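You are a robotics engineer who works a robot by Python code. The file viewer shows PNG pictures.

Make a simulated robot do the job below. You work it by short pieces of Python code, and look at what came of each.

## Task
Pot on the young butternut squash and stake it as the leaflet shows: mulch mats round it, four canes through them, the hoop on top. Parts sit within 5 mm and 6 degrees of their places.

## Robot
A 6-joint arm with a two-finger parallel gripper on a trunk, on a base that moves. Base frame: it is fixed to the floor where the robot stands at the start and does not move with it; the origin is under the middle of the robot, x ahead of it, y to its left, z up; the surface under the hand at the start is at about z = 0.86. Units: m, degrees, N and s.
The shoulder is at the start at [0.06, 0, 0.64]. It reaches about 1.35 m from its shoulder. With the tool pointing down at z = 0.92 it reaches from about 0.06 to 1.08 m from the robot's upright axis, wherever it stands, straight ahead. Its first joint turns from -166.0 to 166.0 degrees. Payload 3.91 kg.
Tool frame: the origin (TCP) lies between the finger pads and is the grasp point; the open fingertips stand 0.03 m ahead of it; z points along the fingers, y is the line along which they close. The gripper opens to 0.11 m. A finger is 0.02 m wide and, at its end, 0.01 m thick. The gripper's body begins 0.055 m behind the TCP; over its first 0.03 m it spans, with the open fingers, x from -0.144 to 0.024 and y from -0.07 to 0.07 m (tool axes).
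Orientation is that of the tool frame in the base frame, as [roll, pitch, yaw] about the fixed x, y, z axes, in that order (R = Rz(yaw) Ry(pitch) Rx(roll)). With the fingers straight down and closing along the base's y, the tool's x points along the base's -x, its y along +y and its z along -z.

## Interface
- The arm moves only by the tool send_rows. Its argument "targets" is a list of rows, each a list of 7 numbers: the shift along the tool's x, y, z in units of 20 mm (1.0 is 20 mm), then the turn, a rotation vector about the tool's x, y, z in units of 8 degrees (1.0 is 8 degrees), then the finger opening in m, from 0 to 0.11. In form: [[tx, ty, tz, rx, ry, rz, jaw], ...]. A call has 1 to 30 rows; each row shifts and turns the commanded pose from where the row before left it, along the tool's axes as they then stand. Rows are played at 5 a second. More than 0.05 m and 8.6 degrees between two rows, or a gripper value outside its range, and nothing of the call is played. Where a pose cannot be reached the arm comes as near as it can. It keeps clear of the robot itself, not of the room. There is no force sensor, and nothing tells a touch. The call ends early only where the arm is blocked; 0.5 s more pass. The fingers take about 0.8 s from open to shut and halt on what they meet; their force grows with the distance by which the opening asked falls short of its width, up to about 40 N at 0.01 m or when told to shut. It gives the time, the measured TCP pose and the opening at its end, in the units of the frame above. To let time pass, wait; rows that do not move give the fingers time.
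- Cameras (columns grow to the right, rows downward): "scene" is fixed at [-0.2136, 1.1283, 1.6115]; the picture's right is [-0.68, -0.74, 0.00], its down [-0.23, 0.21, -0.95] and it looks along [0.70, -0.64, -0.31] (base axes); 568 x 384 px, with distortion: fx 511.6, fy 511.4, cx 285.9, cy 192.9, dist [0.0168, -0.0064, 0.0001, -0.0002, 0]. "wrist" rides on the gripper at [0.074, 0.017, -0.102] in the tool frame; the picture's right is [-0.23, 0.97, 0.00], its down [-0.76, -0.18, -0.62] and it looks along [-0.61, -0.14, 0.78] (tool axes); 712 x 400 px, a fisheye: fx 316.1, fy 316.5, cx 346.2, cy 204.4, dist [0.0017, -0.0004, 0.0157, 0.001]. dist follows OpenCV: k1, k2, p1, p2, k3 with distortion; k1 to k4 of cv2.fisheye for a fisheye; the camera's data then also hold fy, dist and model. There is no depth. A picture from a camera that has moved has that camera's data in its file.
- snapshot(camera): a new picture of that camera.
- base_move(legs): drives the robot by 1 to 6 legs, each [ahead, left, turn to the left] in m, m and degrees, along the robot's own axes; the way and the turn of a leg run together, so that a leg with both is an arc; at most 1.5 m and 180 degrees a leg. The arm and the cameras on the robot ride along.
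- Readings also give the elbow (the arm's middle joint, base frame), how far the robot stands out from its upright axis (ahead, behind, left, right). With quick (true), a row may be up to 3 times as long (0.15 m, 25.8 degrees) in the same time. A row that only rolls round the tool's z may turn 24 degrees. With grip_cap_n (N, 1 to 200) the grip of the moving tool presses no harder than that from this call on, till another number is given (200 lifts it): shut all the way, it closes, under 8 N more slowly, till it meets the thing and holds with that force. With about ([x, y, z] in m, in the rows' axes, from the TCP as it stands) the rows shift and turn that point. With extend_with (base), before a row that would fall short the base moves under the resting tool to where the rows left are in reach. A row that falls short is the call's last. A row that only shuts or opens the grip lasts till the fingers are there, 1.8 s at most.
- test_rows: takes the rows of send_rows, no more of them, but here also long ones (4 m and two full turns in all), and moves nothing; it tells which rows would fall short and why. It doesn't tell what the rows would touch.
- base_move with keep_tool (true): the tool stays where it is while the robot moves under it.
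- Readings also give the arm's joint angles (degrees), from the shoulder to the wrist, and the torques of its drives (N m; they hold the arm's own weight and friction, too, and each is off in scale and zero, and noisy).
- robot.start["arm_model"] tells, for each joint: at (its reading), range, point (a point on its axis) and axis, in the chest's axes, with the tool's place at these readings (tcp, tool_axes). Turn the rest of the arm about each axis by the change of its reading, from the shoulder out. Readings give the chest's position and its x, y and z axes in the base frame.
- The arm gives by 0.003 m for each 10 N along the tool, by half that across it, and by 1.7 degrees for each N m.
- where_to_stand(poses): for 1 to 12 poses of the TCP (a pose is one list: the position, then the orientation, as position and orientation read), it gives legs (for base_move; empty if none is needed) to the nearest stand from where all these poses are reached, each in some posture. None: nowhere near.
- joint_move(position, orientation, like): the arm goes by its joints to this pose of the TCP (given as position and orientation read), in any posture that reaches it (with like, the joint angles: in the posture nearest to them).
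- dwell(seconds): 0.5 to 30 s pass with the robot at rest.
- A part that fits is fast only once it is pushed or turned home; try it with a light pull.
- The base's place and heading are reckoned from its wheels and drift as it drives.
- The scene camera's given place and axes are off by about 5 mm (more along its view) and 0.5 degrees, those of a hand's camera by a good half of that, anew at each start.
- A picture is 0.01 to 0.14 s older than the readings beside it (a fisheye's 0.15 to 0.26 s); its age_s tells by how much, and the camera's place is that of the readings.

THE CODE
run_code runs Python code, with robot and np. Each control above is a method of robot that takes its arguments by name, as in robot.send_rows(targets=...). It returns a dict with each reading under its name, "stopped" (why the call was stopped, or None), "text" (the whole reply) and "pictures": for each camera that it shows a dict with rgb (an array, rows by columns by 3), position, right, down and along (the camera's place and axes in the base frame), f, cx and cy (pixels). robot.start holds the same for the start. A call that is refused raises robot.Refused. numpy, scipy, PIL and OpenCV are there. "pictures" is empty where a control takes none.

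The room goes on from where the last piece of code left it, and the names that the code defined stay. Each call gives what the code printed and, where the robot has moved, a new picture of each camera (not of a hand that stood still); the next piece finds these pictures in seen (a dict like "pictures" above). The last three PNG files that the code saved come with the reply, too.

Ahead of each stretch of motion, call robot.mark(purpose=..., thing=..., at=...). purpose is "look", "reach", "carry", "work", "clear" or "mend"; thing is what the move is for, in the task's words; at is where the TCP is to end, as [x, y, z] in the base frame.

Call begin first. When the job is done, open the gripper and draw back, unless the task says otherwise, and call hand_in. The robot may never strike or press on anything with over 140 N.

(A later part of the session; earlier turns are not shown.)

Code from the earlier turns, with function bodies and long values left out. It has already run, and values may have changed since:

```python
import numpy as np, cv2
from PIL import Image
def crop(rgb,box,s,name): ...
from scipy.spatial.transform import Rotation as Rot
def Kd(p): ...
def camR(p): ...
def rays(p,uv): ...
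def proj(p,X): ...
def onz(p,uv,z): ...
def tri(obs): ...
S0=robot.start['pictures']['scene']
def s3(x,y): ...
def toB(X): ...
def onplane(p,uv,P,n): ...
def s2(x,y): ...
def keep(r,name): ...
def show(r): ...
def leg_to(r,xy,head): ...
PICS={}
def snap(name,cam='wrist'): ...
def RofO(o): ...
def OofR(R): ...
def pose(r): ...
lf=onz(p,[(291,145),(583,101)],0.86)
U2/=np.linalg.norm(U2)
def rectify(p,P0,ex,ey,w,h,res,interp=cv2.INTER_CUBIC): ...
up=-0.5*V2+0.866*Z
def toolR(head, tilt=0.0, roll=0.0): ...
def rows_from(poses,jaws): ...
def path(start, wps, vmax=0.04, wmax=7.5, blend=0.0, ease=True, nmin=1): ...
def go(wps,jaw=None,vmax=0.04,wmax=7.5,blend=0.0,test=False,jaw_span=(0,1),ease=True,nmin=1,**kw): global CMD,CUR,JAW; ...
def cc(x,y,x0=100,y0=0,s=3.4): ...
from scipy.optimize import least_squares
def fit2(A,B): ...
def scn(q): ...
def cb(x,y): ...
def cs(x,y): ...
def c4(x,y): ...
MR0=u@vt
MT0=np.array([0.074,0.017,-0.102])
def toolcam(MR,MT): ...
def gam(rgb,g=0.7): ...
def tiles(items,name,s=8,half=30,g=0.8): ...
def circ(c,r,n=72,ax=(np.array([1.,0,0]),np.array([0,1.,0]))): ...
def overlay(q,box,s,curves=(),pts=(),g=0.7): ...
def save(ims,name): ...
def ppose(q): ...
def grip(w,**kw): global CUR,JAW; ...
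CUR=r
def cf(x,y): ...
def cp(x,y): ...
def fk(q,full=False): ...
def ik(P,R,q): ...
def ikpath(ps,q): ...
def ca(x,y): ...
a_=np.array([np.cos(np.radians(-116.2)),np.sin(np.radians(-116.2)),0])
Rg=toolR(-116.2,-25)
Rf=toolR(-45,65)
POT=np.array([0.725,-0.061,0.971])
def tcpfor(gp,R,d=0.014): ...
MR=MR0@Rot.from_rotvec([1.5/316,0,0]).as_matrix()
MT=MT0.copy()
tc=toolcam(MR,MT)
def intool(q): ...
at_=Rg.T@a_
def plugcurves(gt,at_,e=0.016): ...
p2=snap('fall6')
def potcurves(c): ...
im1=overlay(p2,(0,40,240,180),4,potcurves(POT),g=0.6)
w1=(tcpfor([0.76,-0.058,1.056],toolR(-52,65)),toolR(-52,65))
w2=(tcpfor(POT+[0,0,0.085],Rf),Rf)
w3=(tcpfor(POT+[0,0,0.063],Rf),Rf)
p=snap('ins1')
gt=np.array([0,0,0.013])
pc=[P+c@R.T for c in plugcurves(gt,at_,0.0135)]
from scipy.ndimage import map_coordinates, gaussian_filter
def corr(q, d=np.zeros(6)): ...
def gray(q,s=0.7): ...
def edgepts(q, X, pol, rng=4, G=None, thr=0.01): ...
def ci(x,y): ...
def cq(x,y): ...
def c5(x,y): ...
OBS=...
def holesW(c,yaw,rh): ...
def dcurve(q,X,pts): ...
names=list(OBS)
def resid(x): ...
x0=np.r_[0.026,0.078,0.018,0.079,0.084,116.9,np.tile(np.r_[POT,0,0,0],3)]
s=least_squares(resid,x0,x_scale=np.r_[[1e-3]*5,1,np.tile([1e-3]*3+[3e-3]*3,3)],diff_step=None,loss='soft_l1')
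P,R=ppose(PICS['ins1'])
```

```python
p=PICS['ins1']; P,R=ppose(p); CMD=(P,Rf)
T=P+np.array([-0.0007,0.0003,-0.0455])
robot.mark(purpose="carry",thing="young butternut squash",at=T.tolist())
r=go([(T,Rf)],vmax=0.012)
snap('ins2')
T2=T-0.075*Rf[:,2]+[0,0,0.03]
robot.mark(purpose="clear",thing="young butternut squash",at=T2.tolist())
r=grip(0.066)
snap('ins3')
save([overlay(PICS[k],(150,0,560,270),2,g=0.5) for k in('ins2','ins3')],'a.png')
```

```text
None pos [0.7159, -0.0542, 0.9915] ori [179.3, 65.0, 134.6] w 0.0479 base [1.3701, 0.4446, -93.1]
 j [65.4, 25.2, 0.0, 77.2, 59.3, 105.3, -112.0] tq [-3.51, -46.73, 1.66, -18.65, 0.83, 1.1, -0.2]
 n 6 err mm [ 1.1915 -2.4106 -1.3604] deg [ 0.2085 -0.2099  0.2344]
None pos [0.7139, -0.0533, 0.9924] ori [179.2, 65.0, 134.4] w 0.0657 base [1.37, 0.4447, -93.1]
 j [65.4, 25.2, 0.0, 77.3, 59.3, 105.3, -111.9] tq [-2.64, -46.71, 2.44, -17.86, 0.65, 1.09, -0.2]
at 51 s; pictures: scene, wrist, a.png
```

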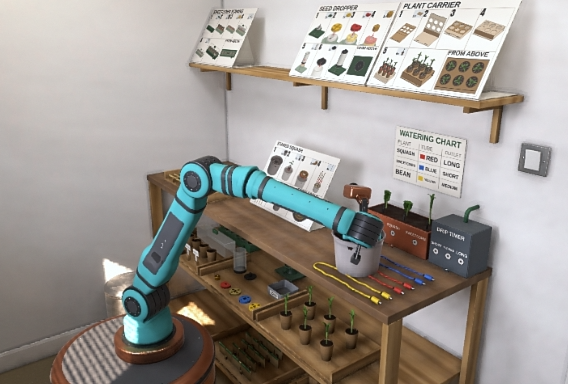

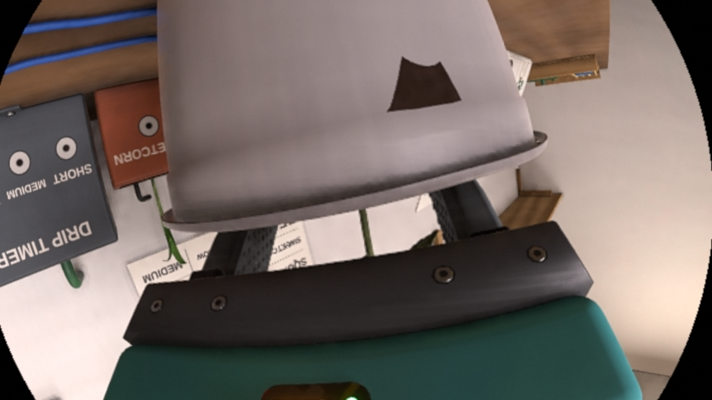

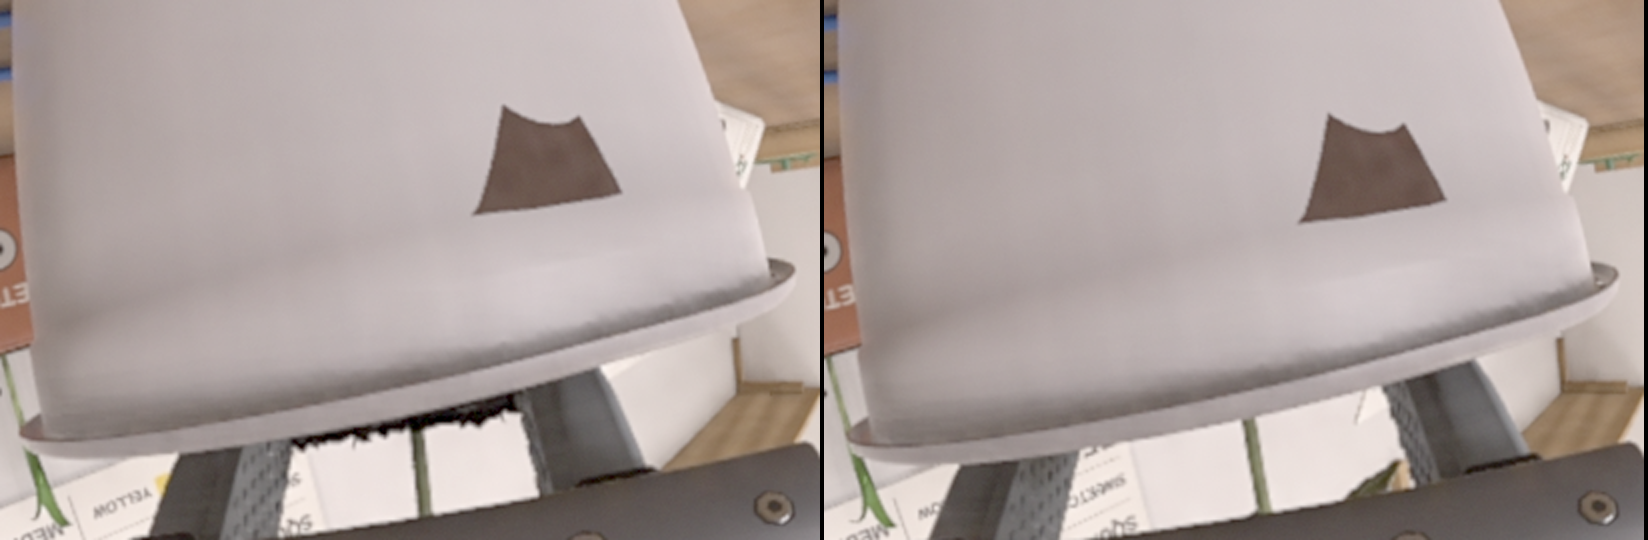

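```python
P0=CMD[0]
w1=(P0-0.07*Rf[:,2]+[0,0,0.03],Rf); w2=(np.array([0.70,0.02,1.11]),toolR(-62,38)); w3=(np.array([0.775,-0.02,1.125]),toolR(-90,0))
robot.mark(purpose="clear",thing="young butternut squash",at=w3[0].tolist())
r=go([w1,w2,w3],blend=1.0,vmax=0.03,wmax=7.5)
p=snap('pot2'); print(ppose(p)[0],OofR(ppose(p)[1]))
POT=np.array([0.7232,-0.0615,0.9688])
def potcurves(c): return [circ(c,0.0265),circ(c+[0,0,0.016],0.0848),circ(c,0.0765)]
save([overlay(corr(p),(170,20,430,250),5,potcurves(POT),pts=holesW(POT,116.7,0.0577),g=0.5)],'a.png')
ss=np.mean([robot.snapshot(camera='scene')['pictures']['scene']['rgb'].astype(float) for _ in range(3)],0)
crop(gam(ss,0.6),(320,190,400,285),12,'b.png')
```

```text
None pos [0.7753, -0.0212, 1.1259] ori [-179.9, 0.2, 89.9] w 0.0657 base [1.37, 0.4447, -93.1]
 j [52.5, 13.1, 0.0, 68.2, 0.1, 98.2, -55.4] tq [-2.74, -35.23, 2.81, -17.65, -0.2, 0.34, -0.37]
 n 15 err mm [ 0.3 -1.2  0.9] deg [-0.1999  0.1002 -0.1002]
[ 0.7732 -0.0216  1.1274] [-179.8218    0.245    89.7099]
at 54 s; pictures: scene, wrist, a.png, b.png
```

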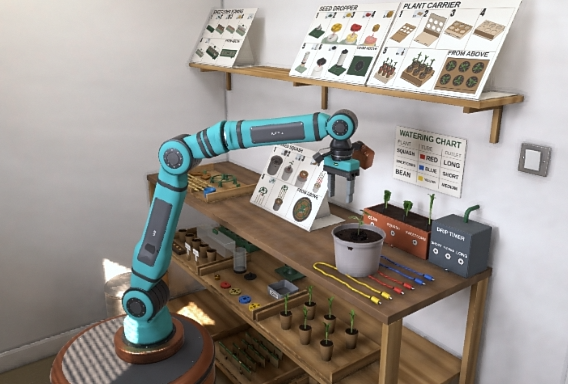

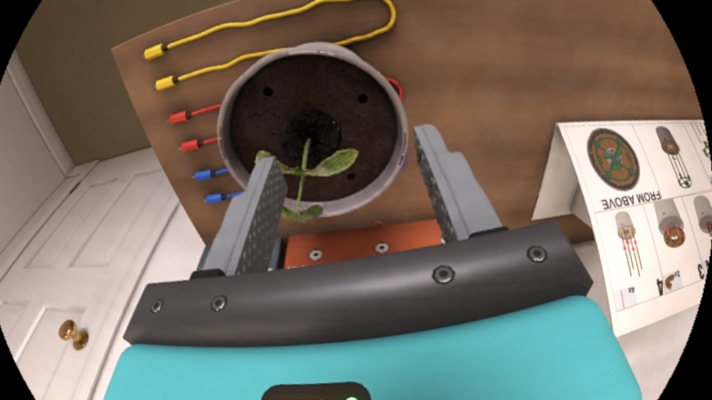

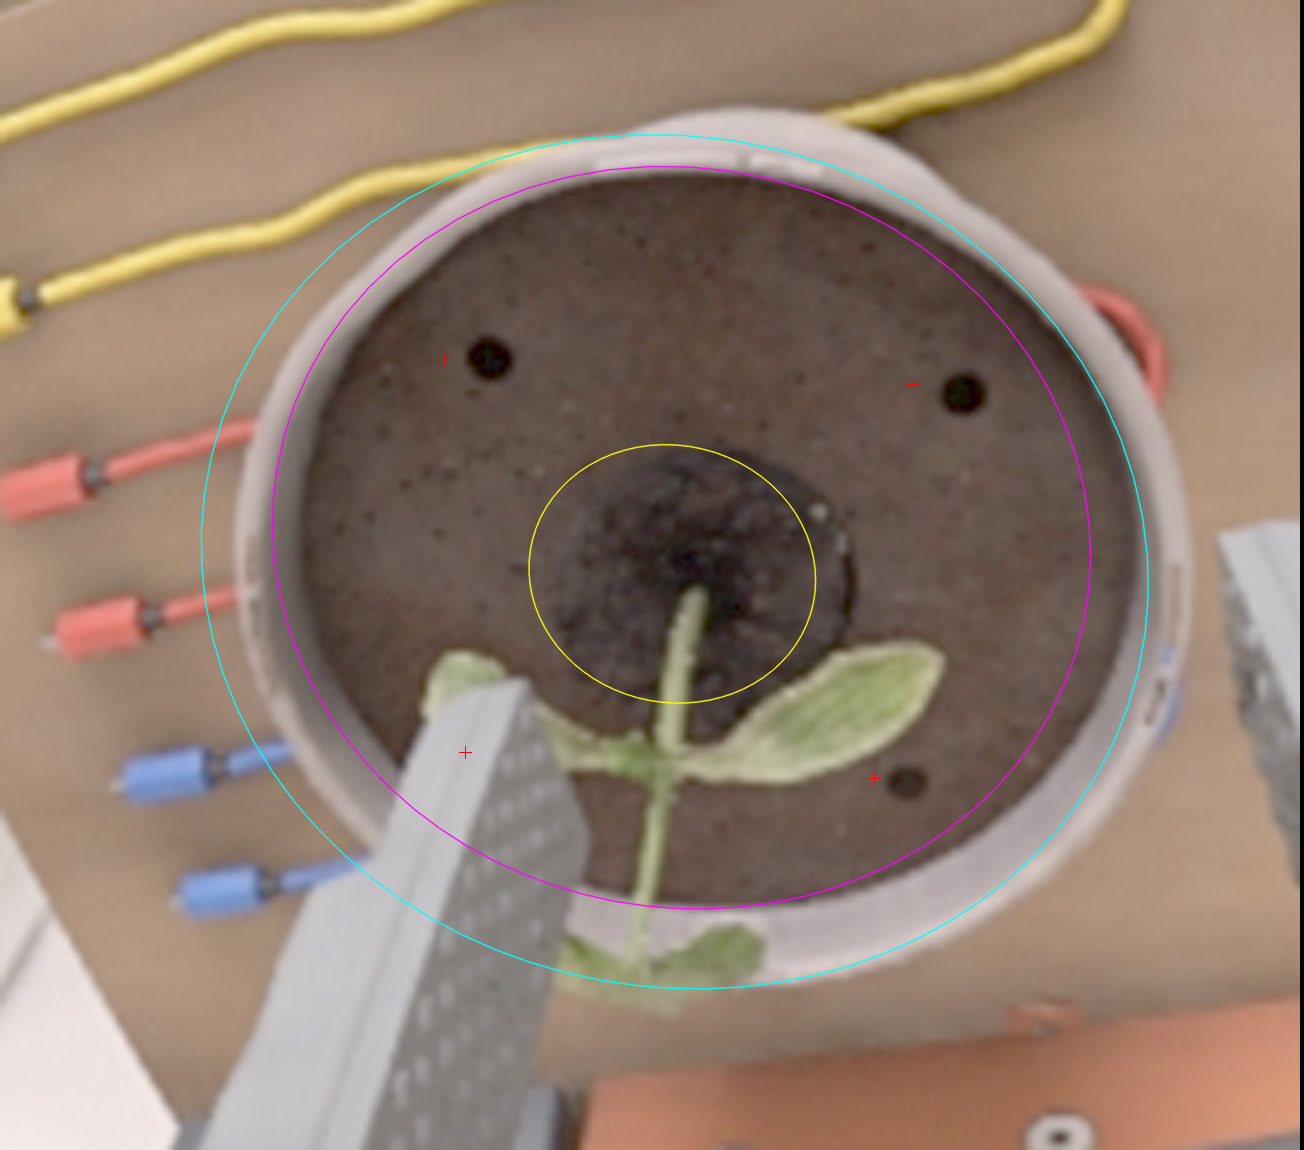

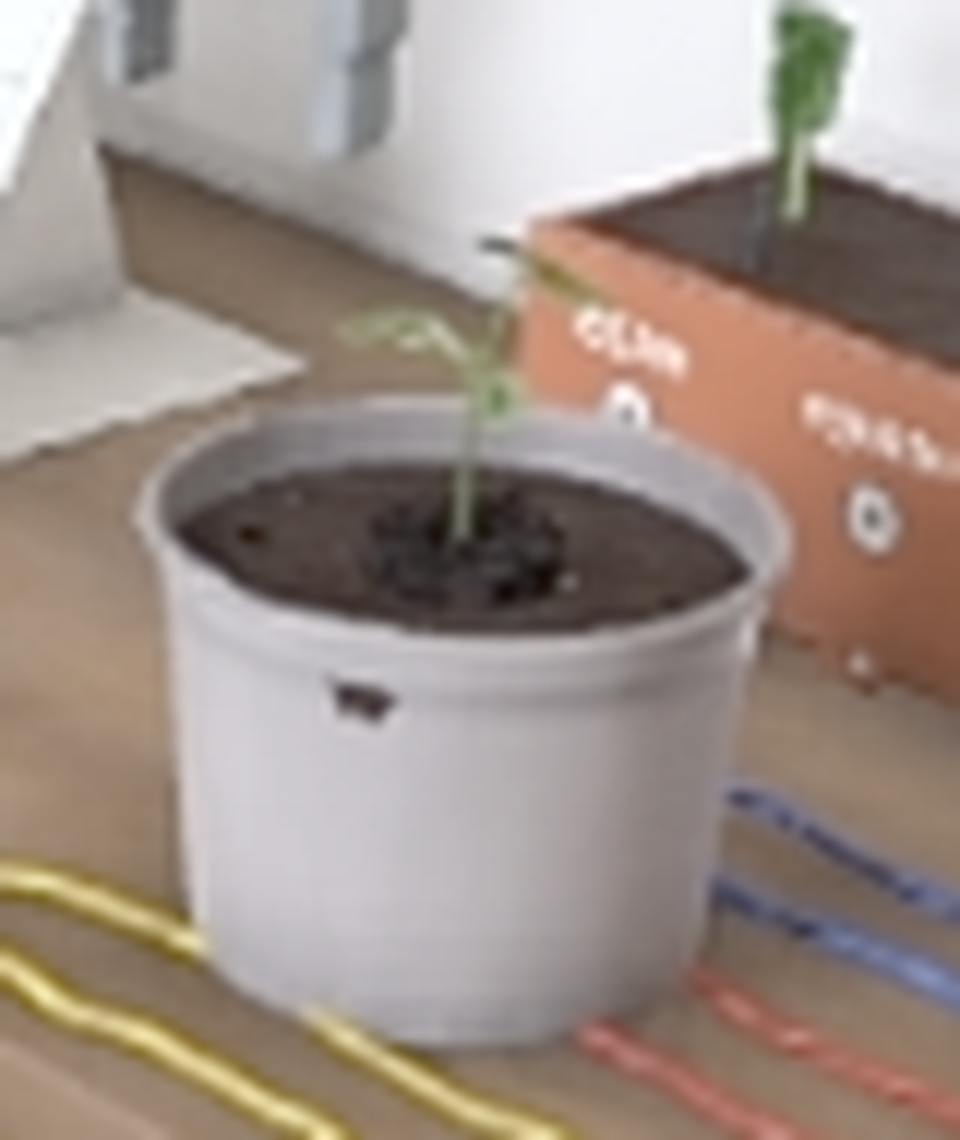

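```python
a=S0['rgb'].astype(float)[195:290,320:400]; b=ss[195:290,320:400]; b2=b*a.mean()/b.mean()
d=np.clip(128+3*(b2-a),0,255).astype(np.uint8)
save([cv2.resize(x,None,fx=7,fy=7,interpolation=cv2.INTER_CUBIC) for x in(a.astype(np.uint8),b.astype(np.uint8),d)],'a.png')
q=corr(PICS['pot2'])
def c6(x,y): return cc(x,y,170,20,5)
for z in (0.964,0.969,0.974):
    H=onz(q,[c6(490,358),c6(963,393),c6(907,783)],z); print(z,np.linalg.norm(H[1]-H[0]),np.linalg.norm(H[1]-H[2]),(H[0]+H[2])/2,np.degrees(np.arctan2(*(H[0]-H[2])[1::-1])))
print('leaflet corner',onz(q,[(556,122)],0.866),'bench corner',onz(q,[(111,50)],0.864),onz(corr(PICS['pot0']),[(110,54),(564,98)],0.864))
print('jack',tri([(q,(382,247.5)),(corr(PICS['pot1b']),(409,116)),(corr(PICS['fall6']),(314,58))]))
```

```text
0.964 0.08341303844814374 0.08267726503046201 [ 0.7291 -0.0659  0.964 ] 115.73947109316784
0.969 0.08183920753402785 0.08111731663366088 [ 0.7302 -0.0636  0.969 ] 115.73947109316784
0.974 0.08026537661991197 0.0795573682368597 [ 0.7314 -0.0614  0.974 ] 115.73947109316784
leaflet corner [[ 1.0467 -0.152   0.866 ]] bench corner [[0.4812 0.0944 0.864 ]] [[ 0.4913  0.0831  0.864 ]
 [ 1.0606 -0.1554  0.864 ]]
jack (array([ 0.8342, -0.2335,  0.9428]), [0.0679, 0.0343, 0.0342])
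at 54 s; pictures: a.png
```

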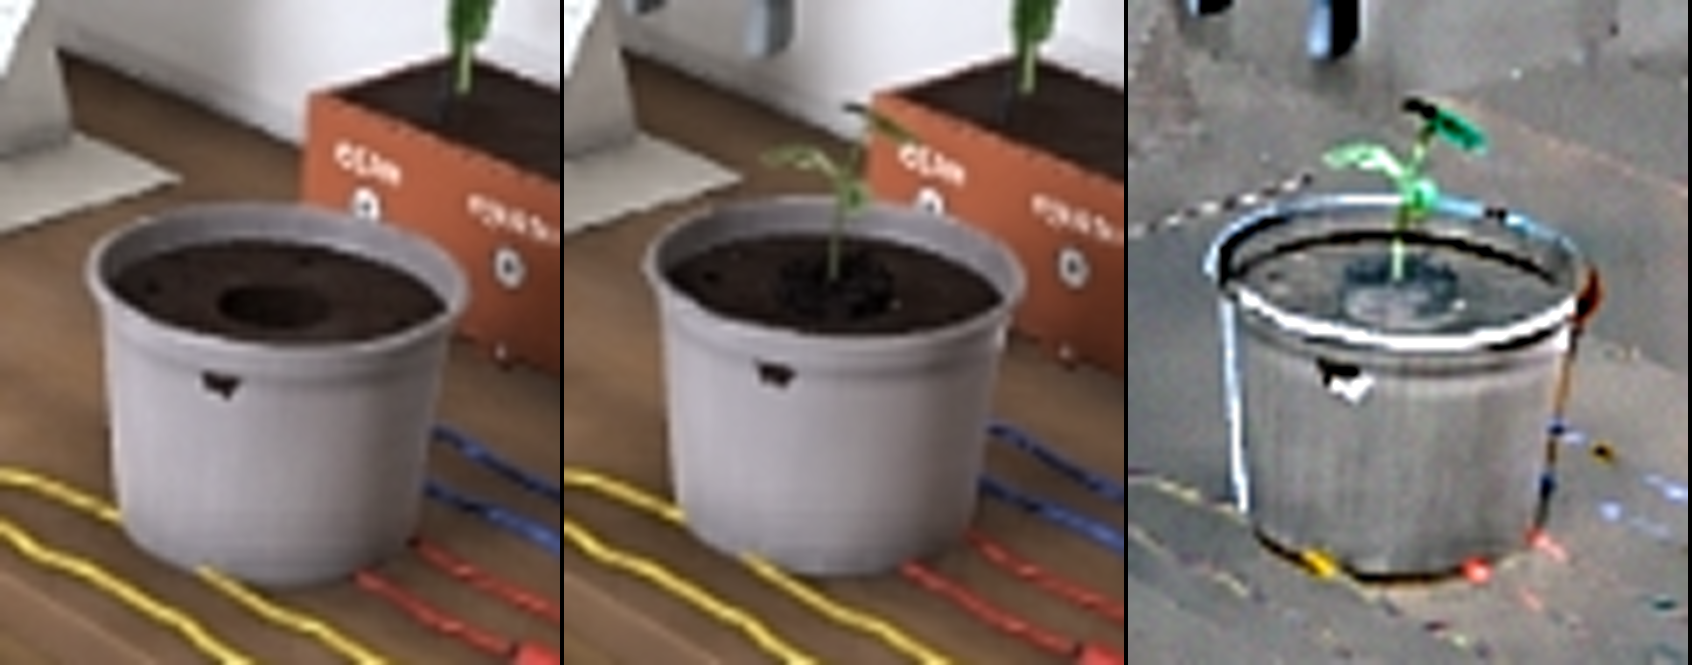

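```python
OBS['pot2']=dict(holes={0:c6(490,358),1:c6(963,393),2:c6(907,783)},hole=[c6(857,585),c6(830,505)],
   soil=[c6(720,909),c6(900,862),c6(1050,750),c6(1138,570),c6(340,660),c6(300,520)],rimin=[c6(690,175),c6(900,220),c6(480,225)],rimout=[c6(234,540),c6(1192,570),c6(800,985),c6(950,938),c6(1100,820),c6(300,760),c6(330,300)])
def fitpot(n,o,c0,yaw0,tilt=False):
    def f(x):
        c=x[:3]; Rt=Rot.from_rotvec([x[4],x[5],0]).as_matrix(); q=corr(PICS[n]); tr=lambda X:(X-c)@Rt.T+c; H=tr(holesW(c,x[3],0.0577)); res=[]
        for i,uv in o['holes'].items(): res+=list((proj(q,[H[i]])[0]-uv)*1.5)
        for key,X in(('hole',circ(c,0.0265,200)),('soil',circ(c,0.0765,300)),('rimin',circ(c+[0,0,0.017],0.0795,300)),('rimout',circ(c+[0,0,0.016],0.0852,300))):
            if o.get(key): res+=list(dcurve(q,tr(X),o[key]))
        return np.r_[res,x[4:6]/np.radians(3 if tilt else 0.2)]
    s=least_squares(f,np.r_[c0,yaw0,0,0],x_scale=[1e-3]*3+[1,.01,.01],loss='soft_l1'); print(n,s.x[:4],np.degrees(s.x[4:]),np.round(s.fun,1)); return s.x
for n in('pot0','pot2'): x=fitpot(n,OBS[n],np.array([0.729,-0.063,0.969]),116,True)
x=fitpot('pot2',OBS['pot2'],np.array([0.729,-0.063,0.969]),116); POT=x[:3]; YAW=x[3]
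for z in(0.969,0.972,0.975): print(z,onz(q,[c6(695,590)],z)-POT, onz(q,[c6(665,765)],z+0.045)-POT)
w=onz(q,[c6(665,765),c6(445,660),c6(943,660)],1.017); d=w[1:]-w[0]; print(np.degrees(np.arctan2(d[:,1],d[:,0])),np.linalg.norm(d,axis=1))
print('leaflet: cotA at',YAW+45-10.5,'cotB at',YAW+45-150)
```

```text
pot0 [  0.727   -0.0634   0.9687 116.8793] [-0.1239  0.8317] [ 0.1 -0.4  0.4 -0.3  0.4 -0.3 -0.2  0.2 -0.  -0.2 -0.  -0.   0.8  0.9  0.4 -0.3  0.4  2.6  1.4 -0.3  1.6  0.1 -0.5  4.  -0.5 -0.5 -1.2 -2.3 -0.2  0.6 -0.
  0.3]
pot2 [  0.7303  -0.0638   0.9686 115.2518] [1.5168 0.3918] [-0.1 -0.1 -0.1  0.3 -0.2 -0.8  0.2  0.   0.9 -1.8 -1.8  1.8 -1.1  1.4 -0.1 -0.4  0.1  0.3  0.   0.6 -0.  -0.6 -0.5 -0.1  0.5  0.1]
pot2 [  0.7299  -0.0643   0.9673 115.5459] [0.1093 0.0254] [ 0.3 -0.3 -1.  -0.  -0.2 -0.1  0.4  0.2  0.2 -2.5 -2.1  2.1 -0.5  2.1 -0.6 -0.6 -0.3  1.   0.6  0.  -0.5 -0.7  0.  -0.1  0.5  0.1]
0.969 [[-0.003  -0.0005  0.0017]] [[-0.006  -0.0093  0.0467]]
0.972 [[-0.0022  0.0009  0.0047]] [[-0.0051 -0.0075  0.0497]]
0.975 [[-0.0015  0.0022  0.0077]] [[-0.0042 -0.0057  0.0527]]
[135.6429   9.8964] [0.0391 0.048 ]
leaflet: cotA at 150.04586572338923 cotB at 10.545865723389227
at 54 s; pictures: none, as the robot has not moved
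```

```python
Rs=toolR(-102,50); CMD=(pose(CUR)[0],toolR(-90,0))
corner=np.array([0.01,0,0.03])
Tpress=POT-Rs@corner
pre=Tpress-0.05*Rs[:,2]+[0,0,0.003]
robot.mark(purpose="work",thing="young butternut squash",at=Tpress.tolist())
r=go([(pre,Rs)],jaw=0.018,vmax=0.025,wmax=7.5)
p=snap('firm1'); print(ppose(p)[0],OofR(ppose(p)[1]))
save([overlay(corr(p),(170,10,500,270),4.5,potcurves(POT)+[np.array([POT,POT+[0,0,0.08]])],pts=holesW(POT,YAW,0.0577),g=0.5)],'a.png')
```

```text
None pos [0.7412, -0.0111, 1.0288] ori [179.7, 49.9, 77.9] w 0.0178 base [1.37, 0.4447, -93.1]
 j [64.7, 4.7, 0.0, 96.9, 49.4, 56.8, -76.1] tq [-3.59, -29.37, 1.74, -19.36, 0.54, -0.07, -0.2]
 n 9 err mm [-0.1353 -0.4314 -0.5591] deg [ 0.0575 -0.2097  0.1296]
[ 0.7398 -0.011   1.0305] [179.5372  49.9097  77.7871]
at 56 s; pictures: scene, wrist, a.png
```

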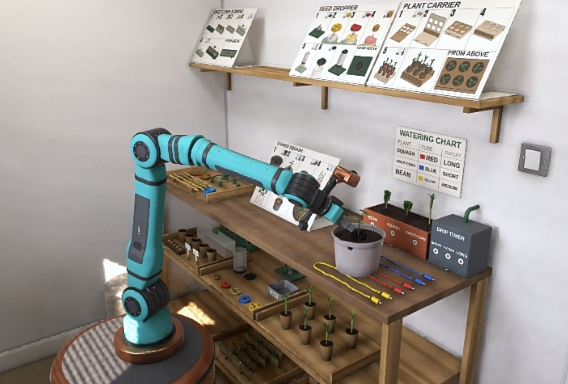

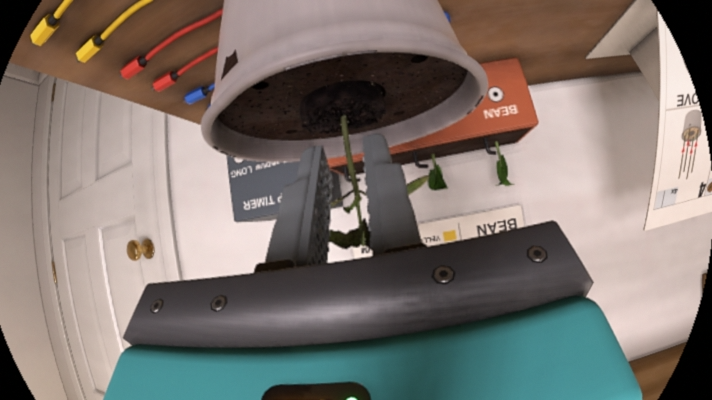

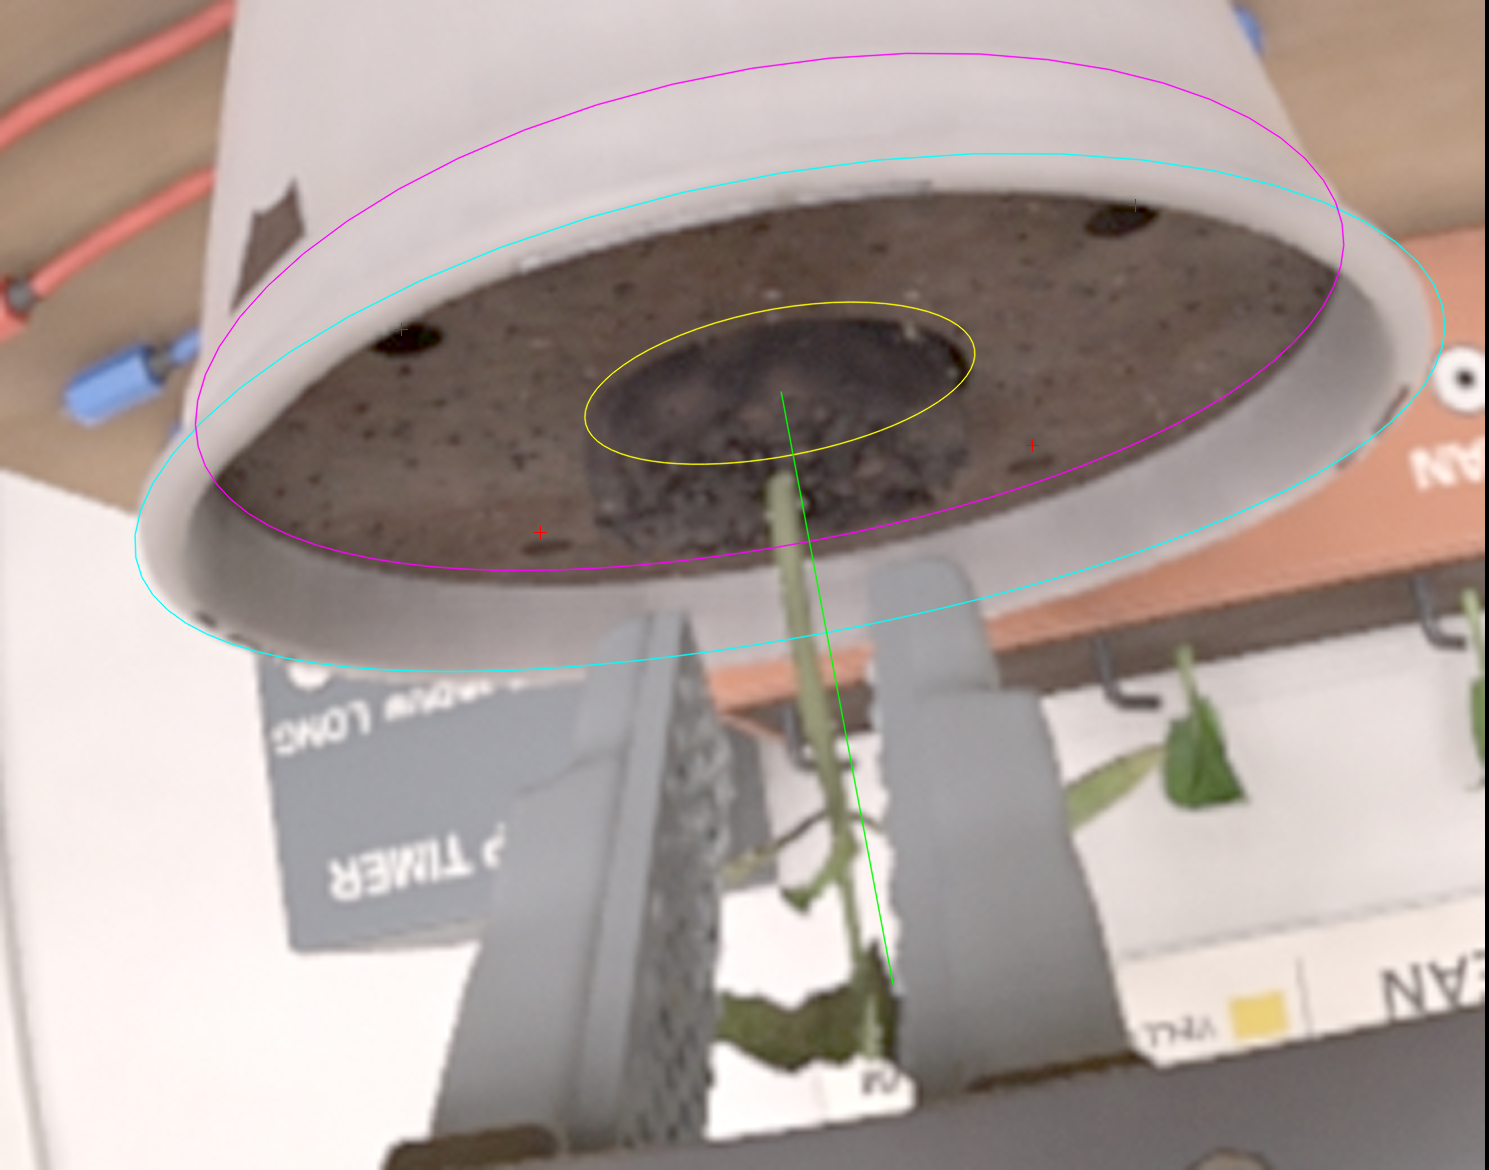

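```python
p=PICS['firm1']; P,R=ppose(p); CMD=(P,Rs)
Ttop=np.array([0.7282,-0.0640,0.9785])-Rs@corner
w1=(Ttop+[0,0,0.004],Rs); w2=(Ttop+[0,0,-0.005],Rs)
robot.mark(purpose="work",thing="young butternut squash",at=w2[0].tolist())
r=go([w1,w2],vmax=0.012,blend=0.3)
p=snap('firm2'); print(ppose(p)[0],OofR(ppose(p)[1]))
c=np.array([0.7292,-0.0643,0.9693])
save([overlay(corr(p),(130,10,560,270),3.6,potcurves(c)+[np.array([c,c+[0,0,0.08]])],pts=holesW(c,YAW,0.0577),g=0.5)],'a.png')
ss=np.mean([robot.snapshot(camera='scene')['pictures']['scene']['rgb'].astype(float) for _ in range(2)],0)
crop(gam(ss,0.6),(300,180,400,285),10,'b.png')
```

```text
None pos [0.7346, -0.0469, 1.0064] ori [-179.9, 50.4, 78.2] w 0.0178 base [1.37, 0.4447, -93.1]
 j [62.1, 6.9, 0.0, 96.7, 50.4, 53.2, -76.5] tq [-2.69, -17.27, 2.02, -6.49, -1.53, 0.84, -0.25]
 n 6 err mm [2.9583 0.9083 5.9559] deg [-0.3782  0.1451  0.1232]
[ 0.7332 -0.0471  1.0083] [-179.8584   50.3658   78.2246]
at 58 s; pictures: scene, wrist, a.png, b.png
```

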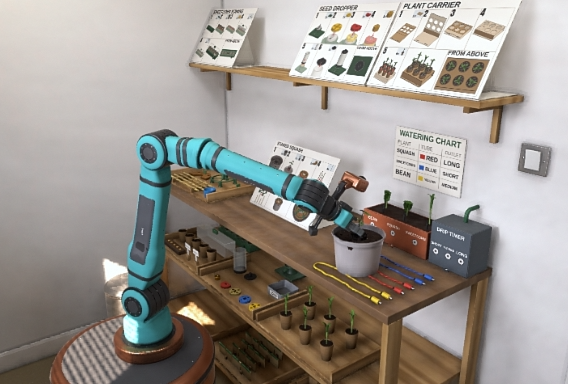

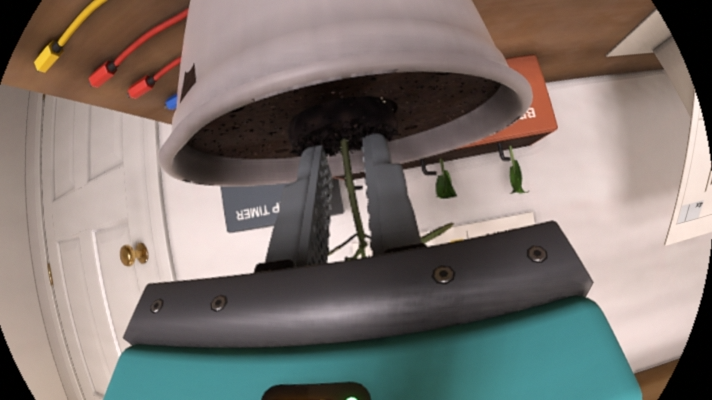

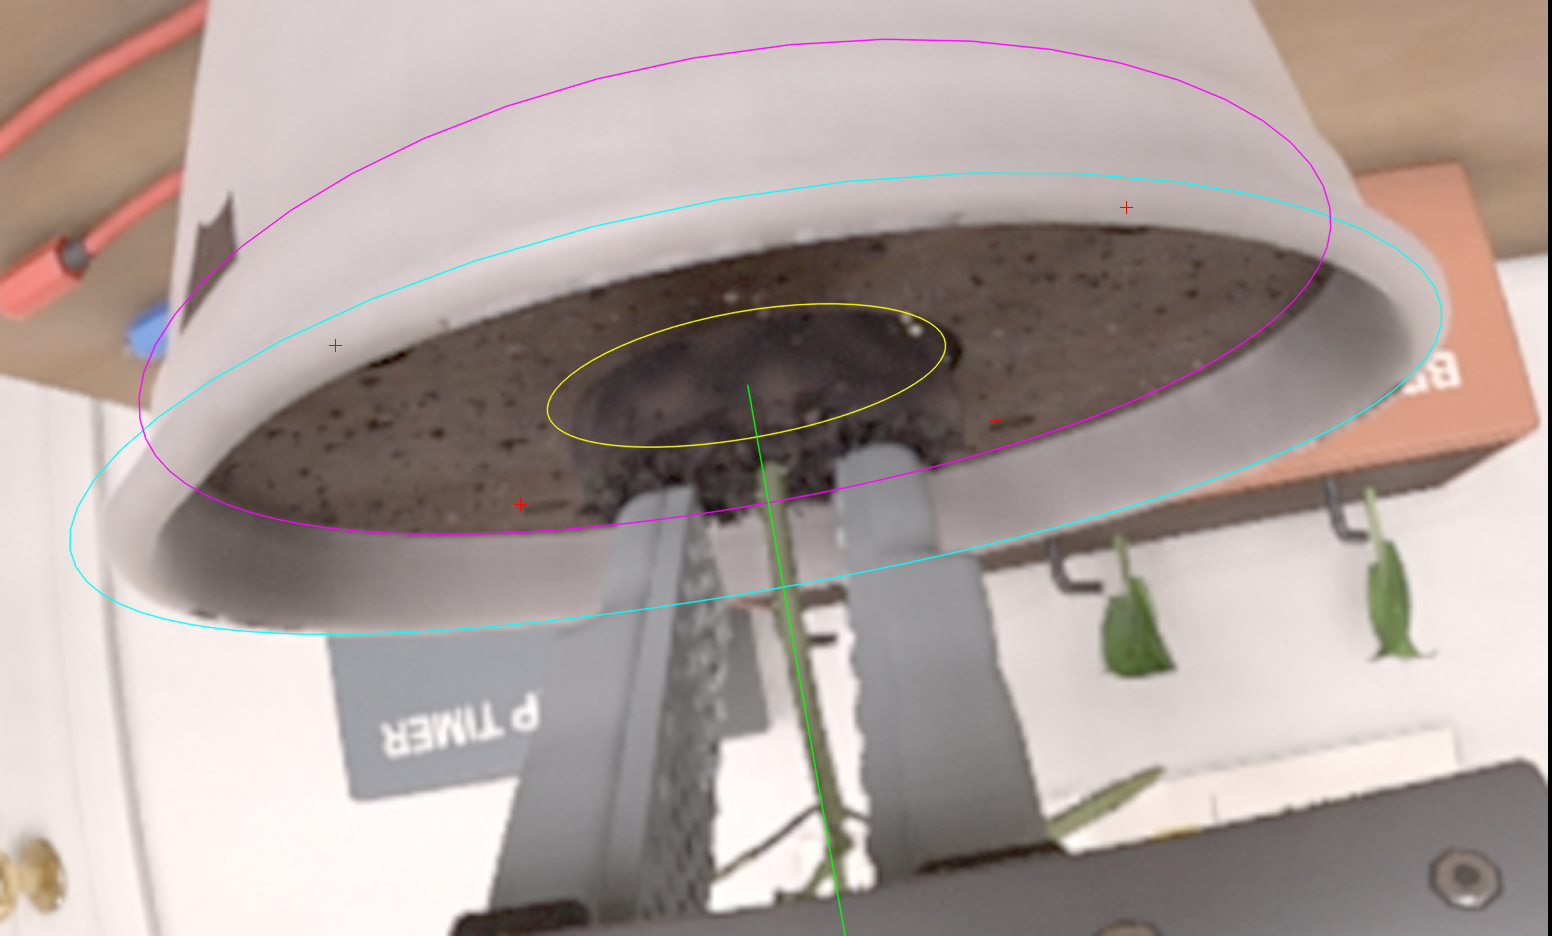

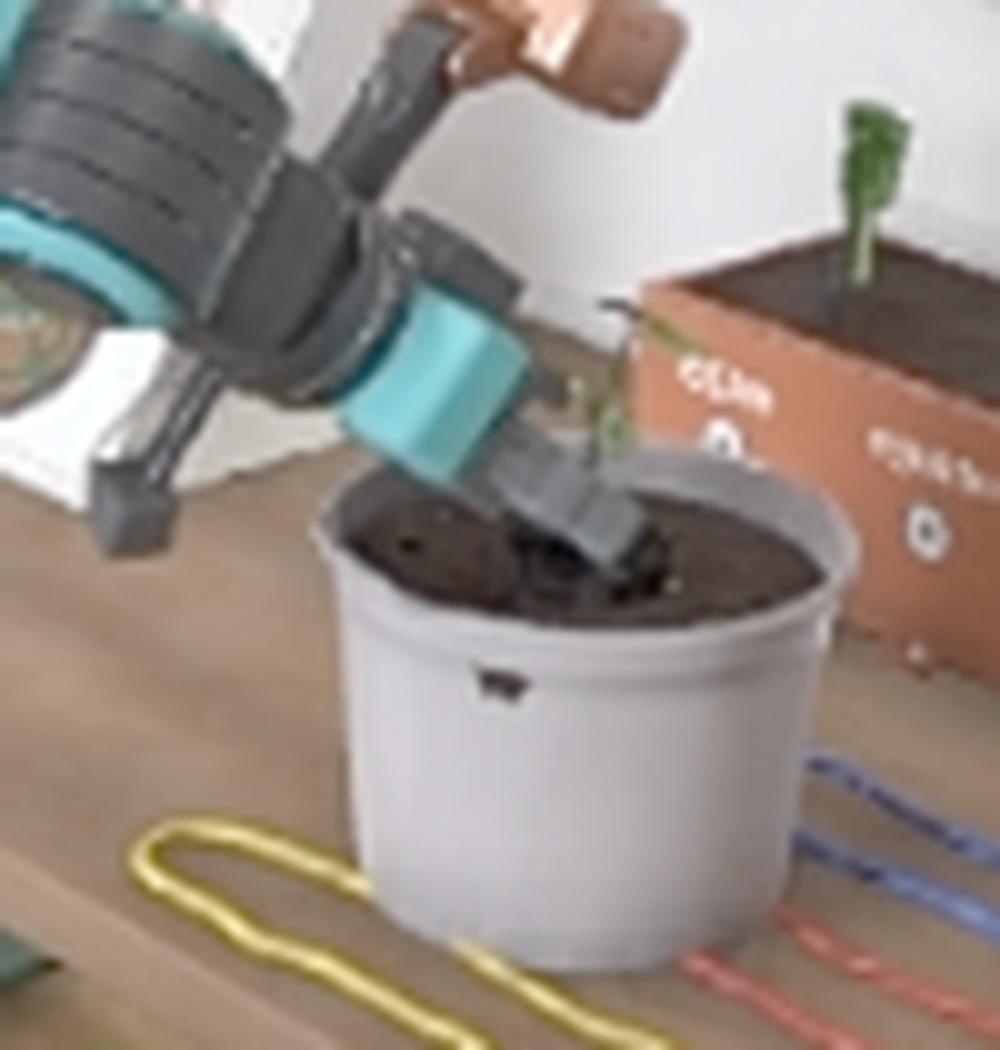

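```python
pl=PICS['leaf']; P0=lf[1]+0.31*up+0.01*U2
im=rectify(pl,P0-0.135*U2-0.06*up,-U2,-up,0.18,0.11,0.0001,cv2.INTER_LANCZOS4).astype(float)
im=np.clip((im-60)/(235-60),0,1)*255
Image.fromarray(im.astype(np.uint8)).save('a.png')
im=rectify(PICS['fall6'],P0-0.135*U2-0.06*up,-U2,-up,0.3,0.25,0.0002,cv2.INTER_LANCZOS4)
Image.fromarray(im).save('b.png')
```

```text
at 58 s; pictures: a.png, b.png
```

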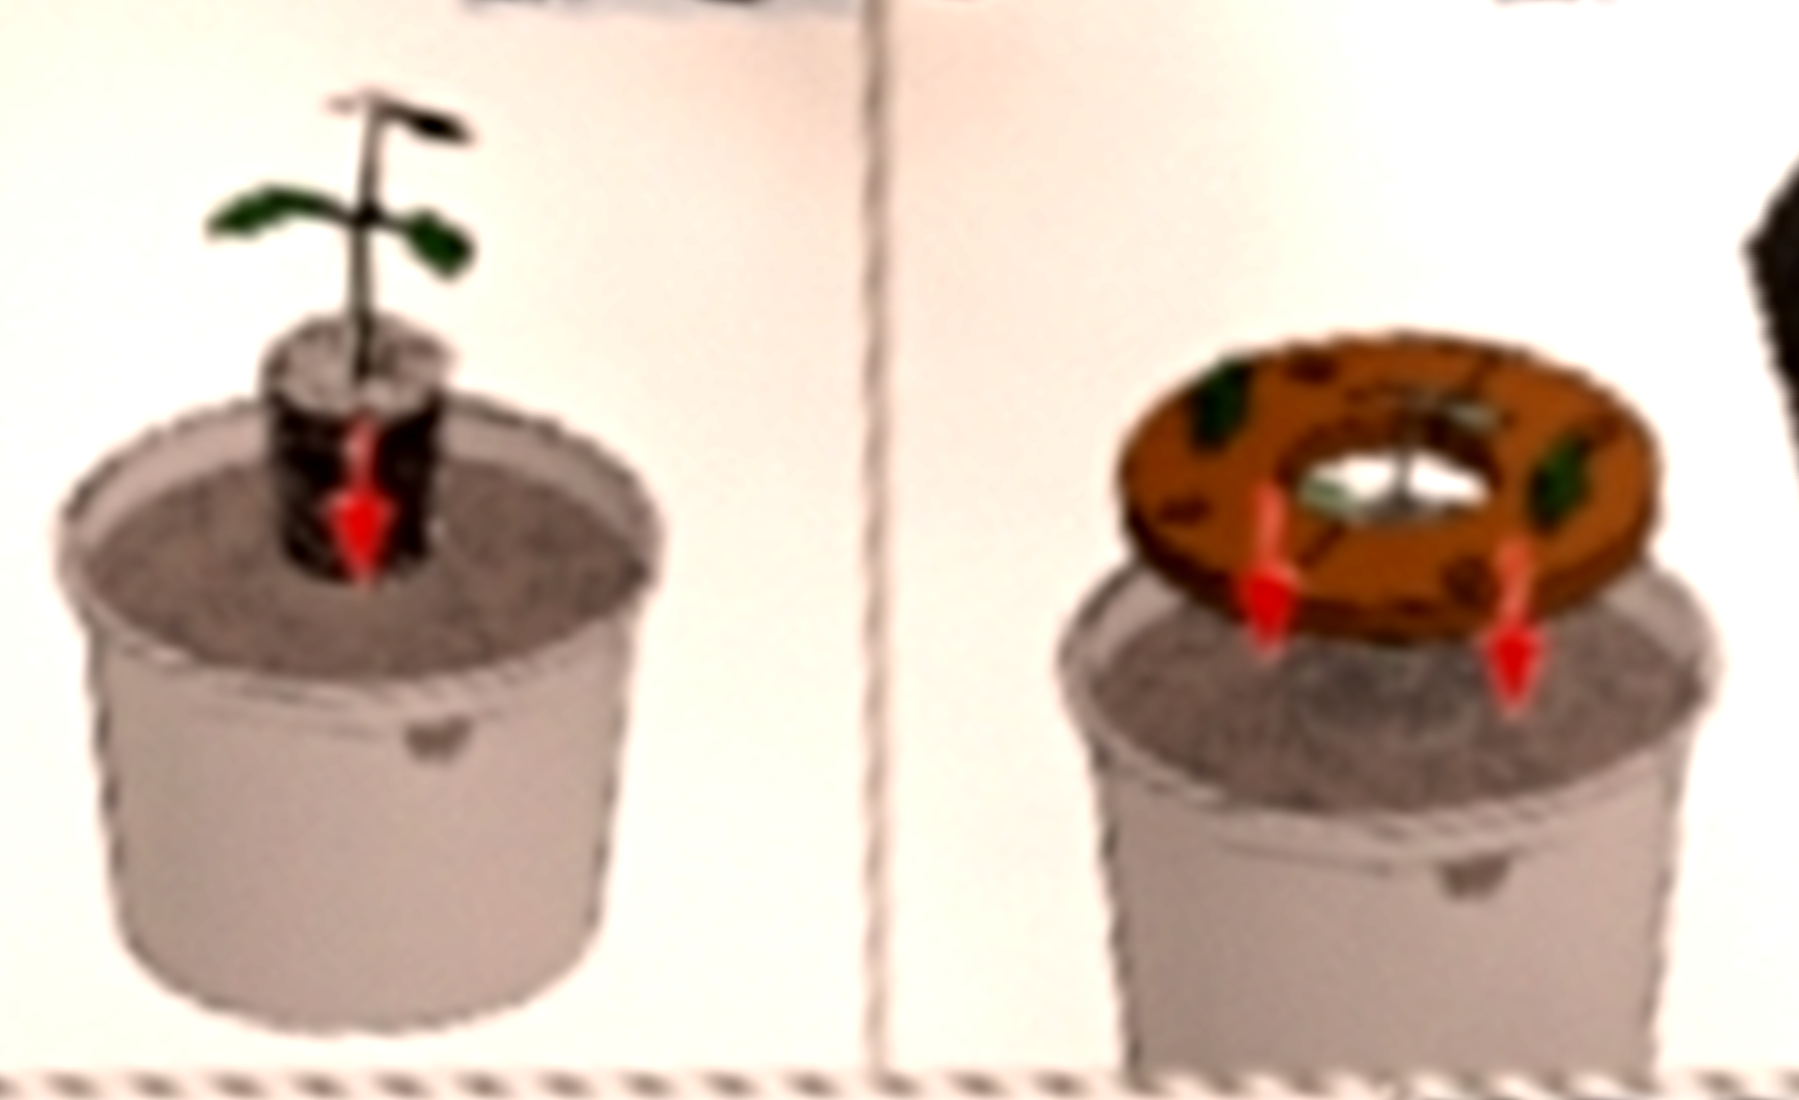

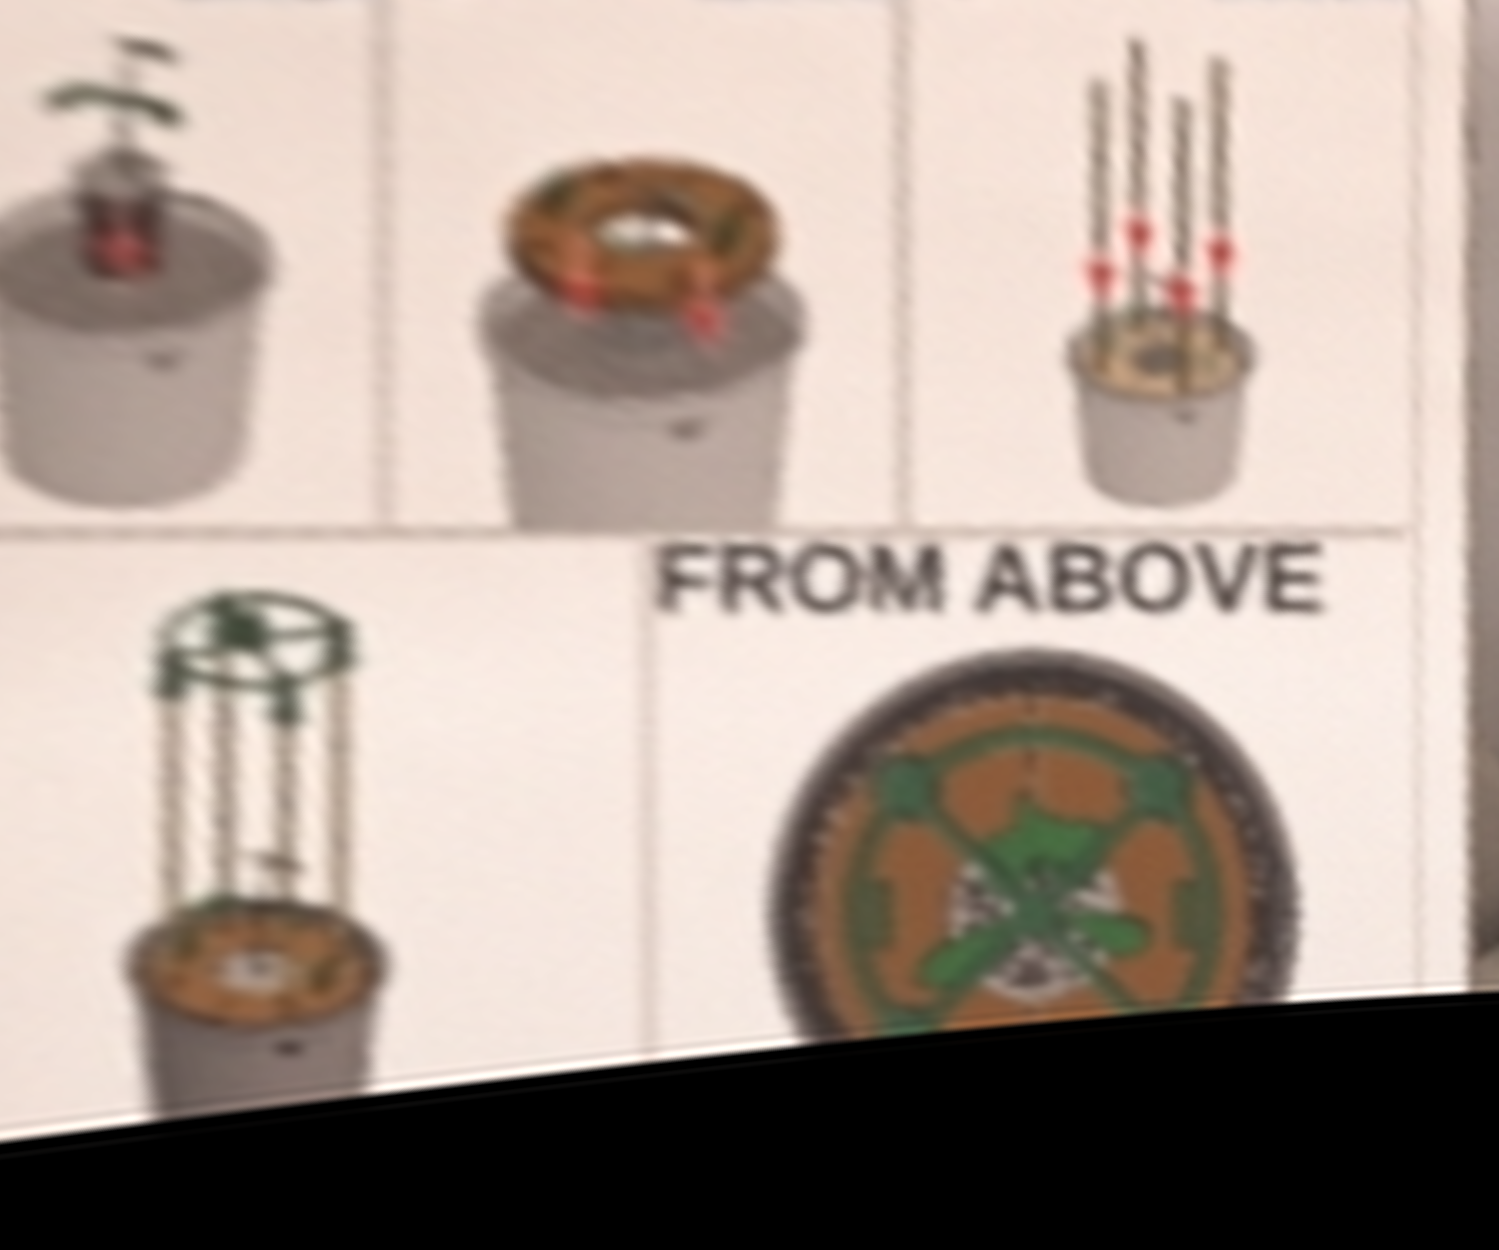

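```python
P0=CMD[0]
Rm1=toolR(-94,0)
w1=(P0-0.05*Rs[:,2]+[0,0,0.018],Rs); w2=(np.array([0.86,0.01,1.075]),toolR(-100,38)); w3=(np.array([1.53,-0.09,1.04]),toolR(-95,4)); w4=(np.array([1.637,-0.232,0.965]),Rm1)
robot.mark(purpose="reach",thing="mulch mat",at=[1.637,-0.238,0.915])
r=go([w1,w2,w3,w4],jaw=0.034,jaw_span=(0.4,0.8),blend=1.2,vmax=0.045)
p=snap('mat1a'); print(ppose(p)[0],OofR(ppose(p)[1]))
crop(gam(p['rgb'],0.7),(170,0,500,270),4.5,'a.png')
Image.fromarray(gam(rectify(corr(p),np.array([1.56,-0.33,0.881]),np.array([1.,0,0]),np.array([0,1.,0]),0.14,0.18,0.00015)[::-1],0.7)).save('b.png')
```

```text
None pos [1.6391, -0.2347, 0.9645] ori [179.9, 0.2, 85.8] w 0.0336 base [1.37, 0.4447, -93.1]
 j [-26.8, 7.7, 0.0, 92.1, -0.1, 79.8, 27.9] tq [-3.32, -32.07, 2.22, -19.19, -0.21, 0.23, -0.29]
 n 26 err mm [ 2.1 -2.7 -0.5] deg [-0.2066 -0.0854 -0.1998]
[ 1.6374 -0.235   0.9661] [179.8915   0.2324  85.661 ]
at 64 s; pictures: scene, wrist, a.png, b.png
```

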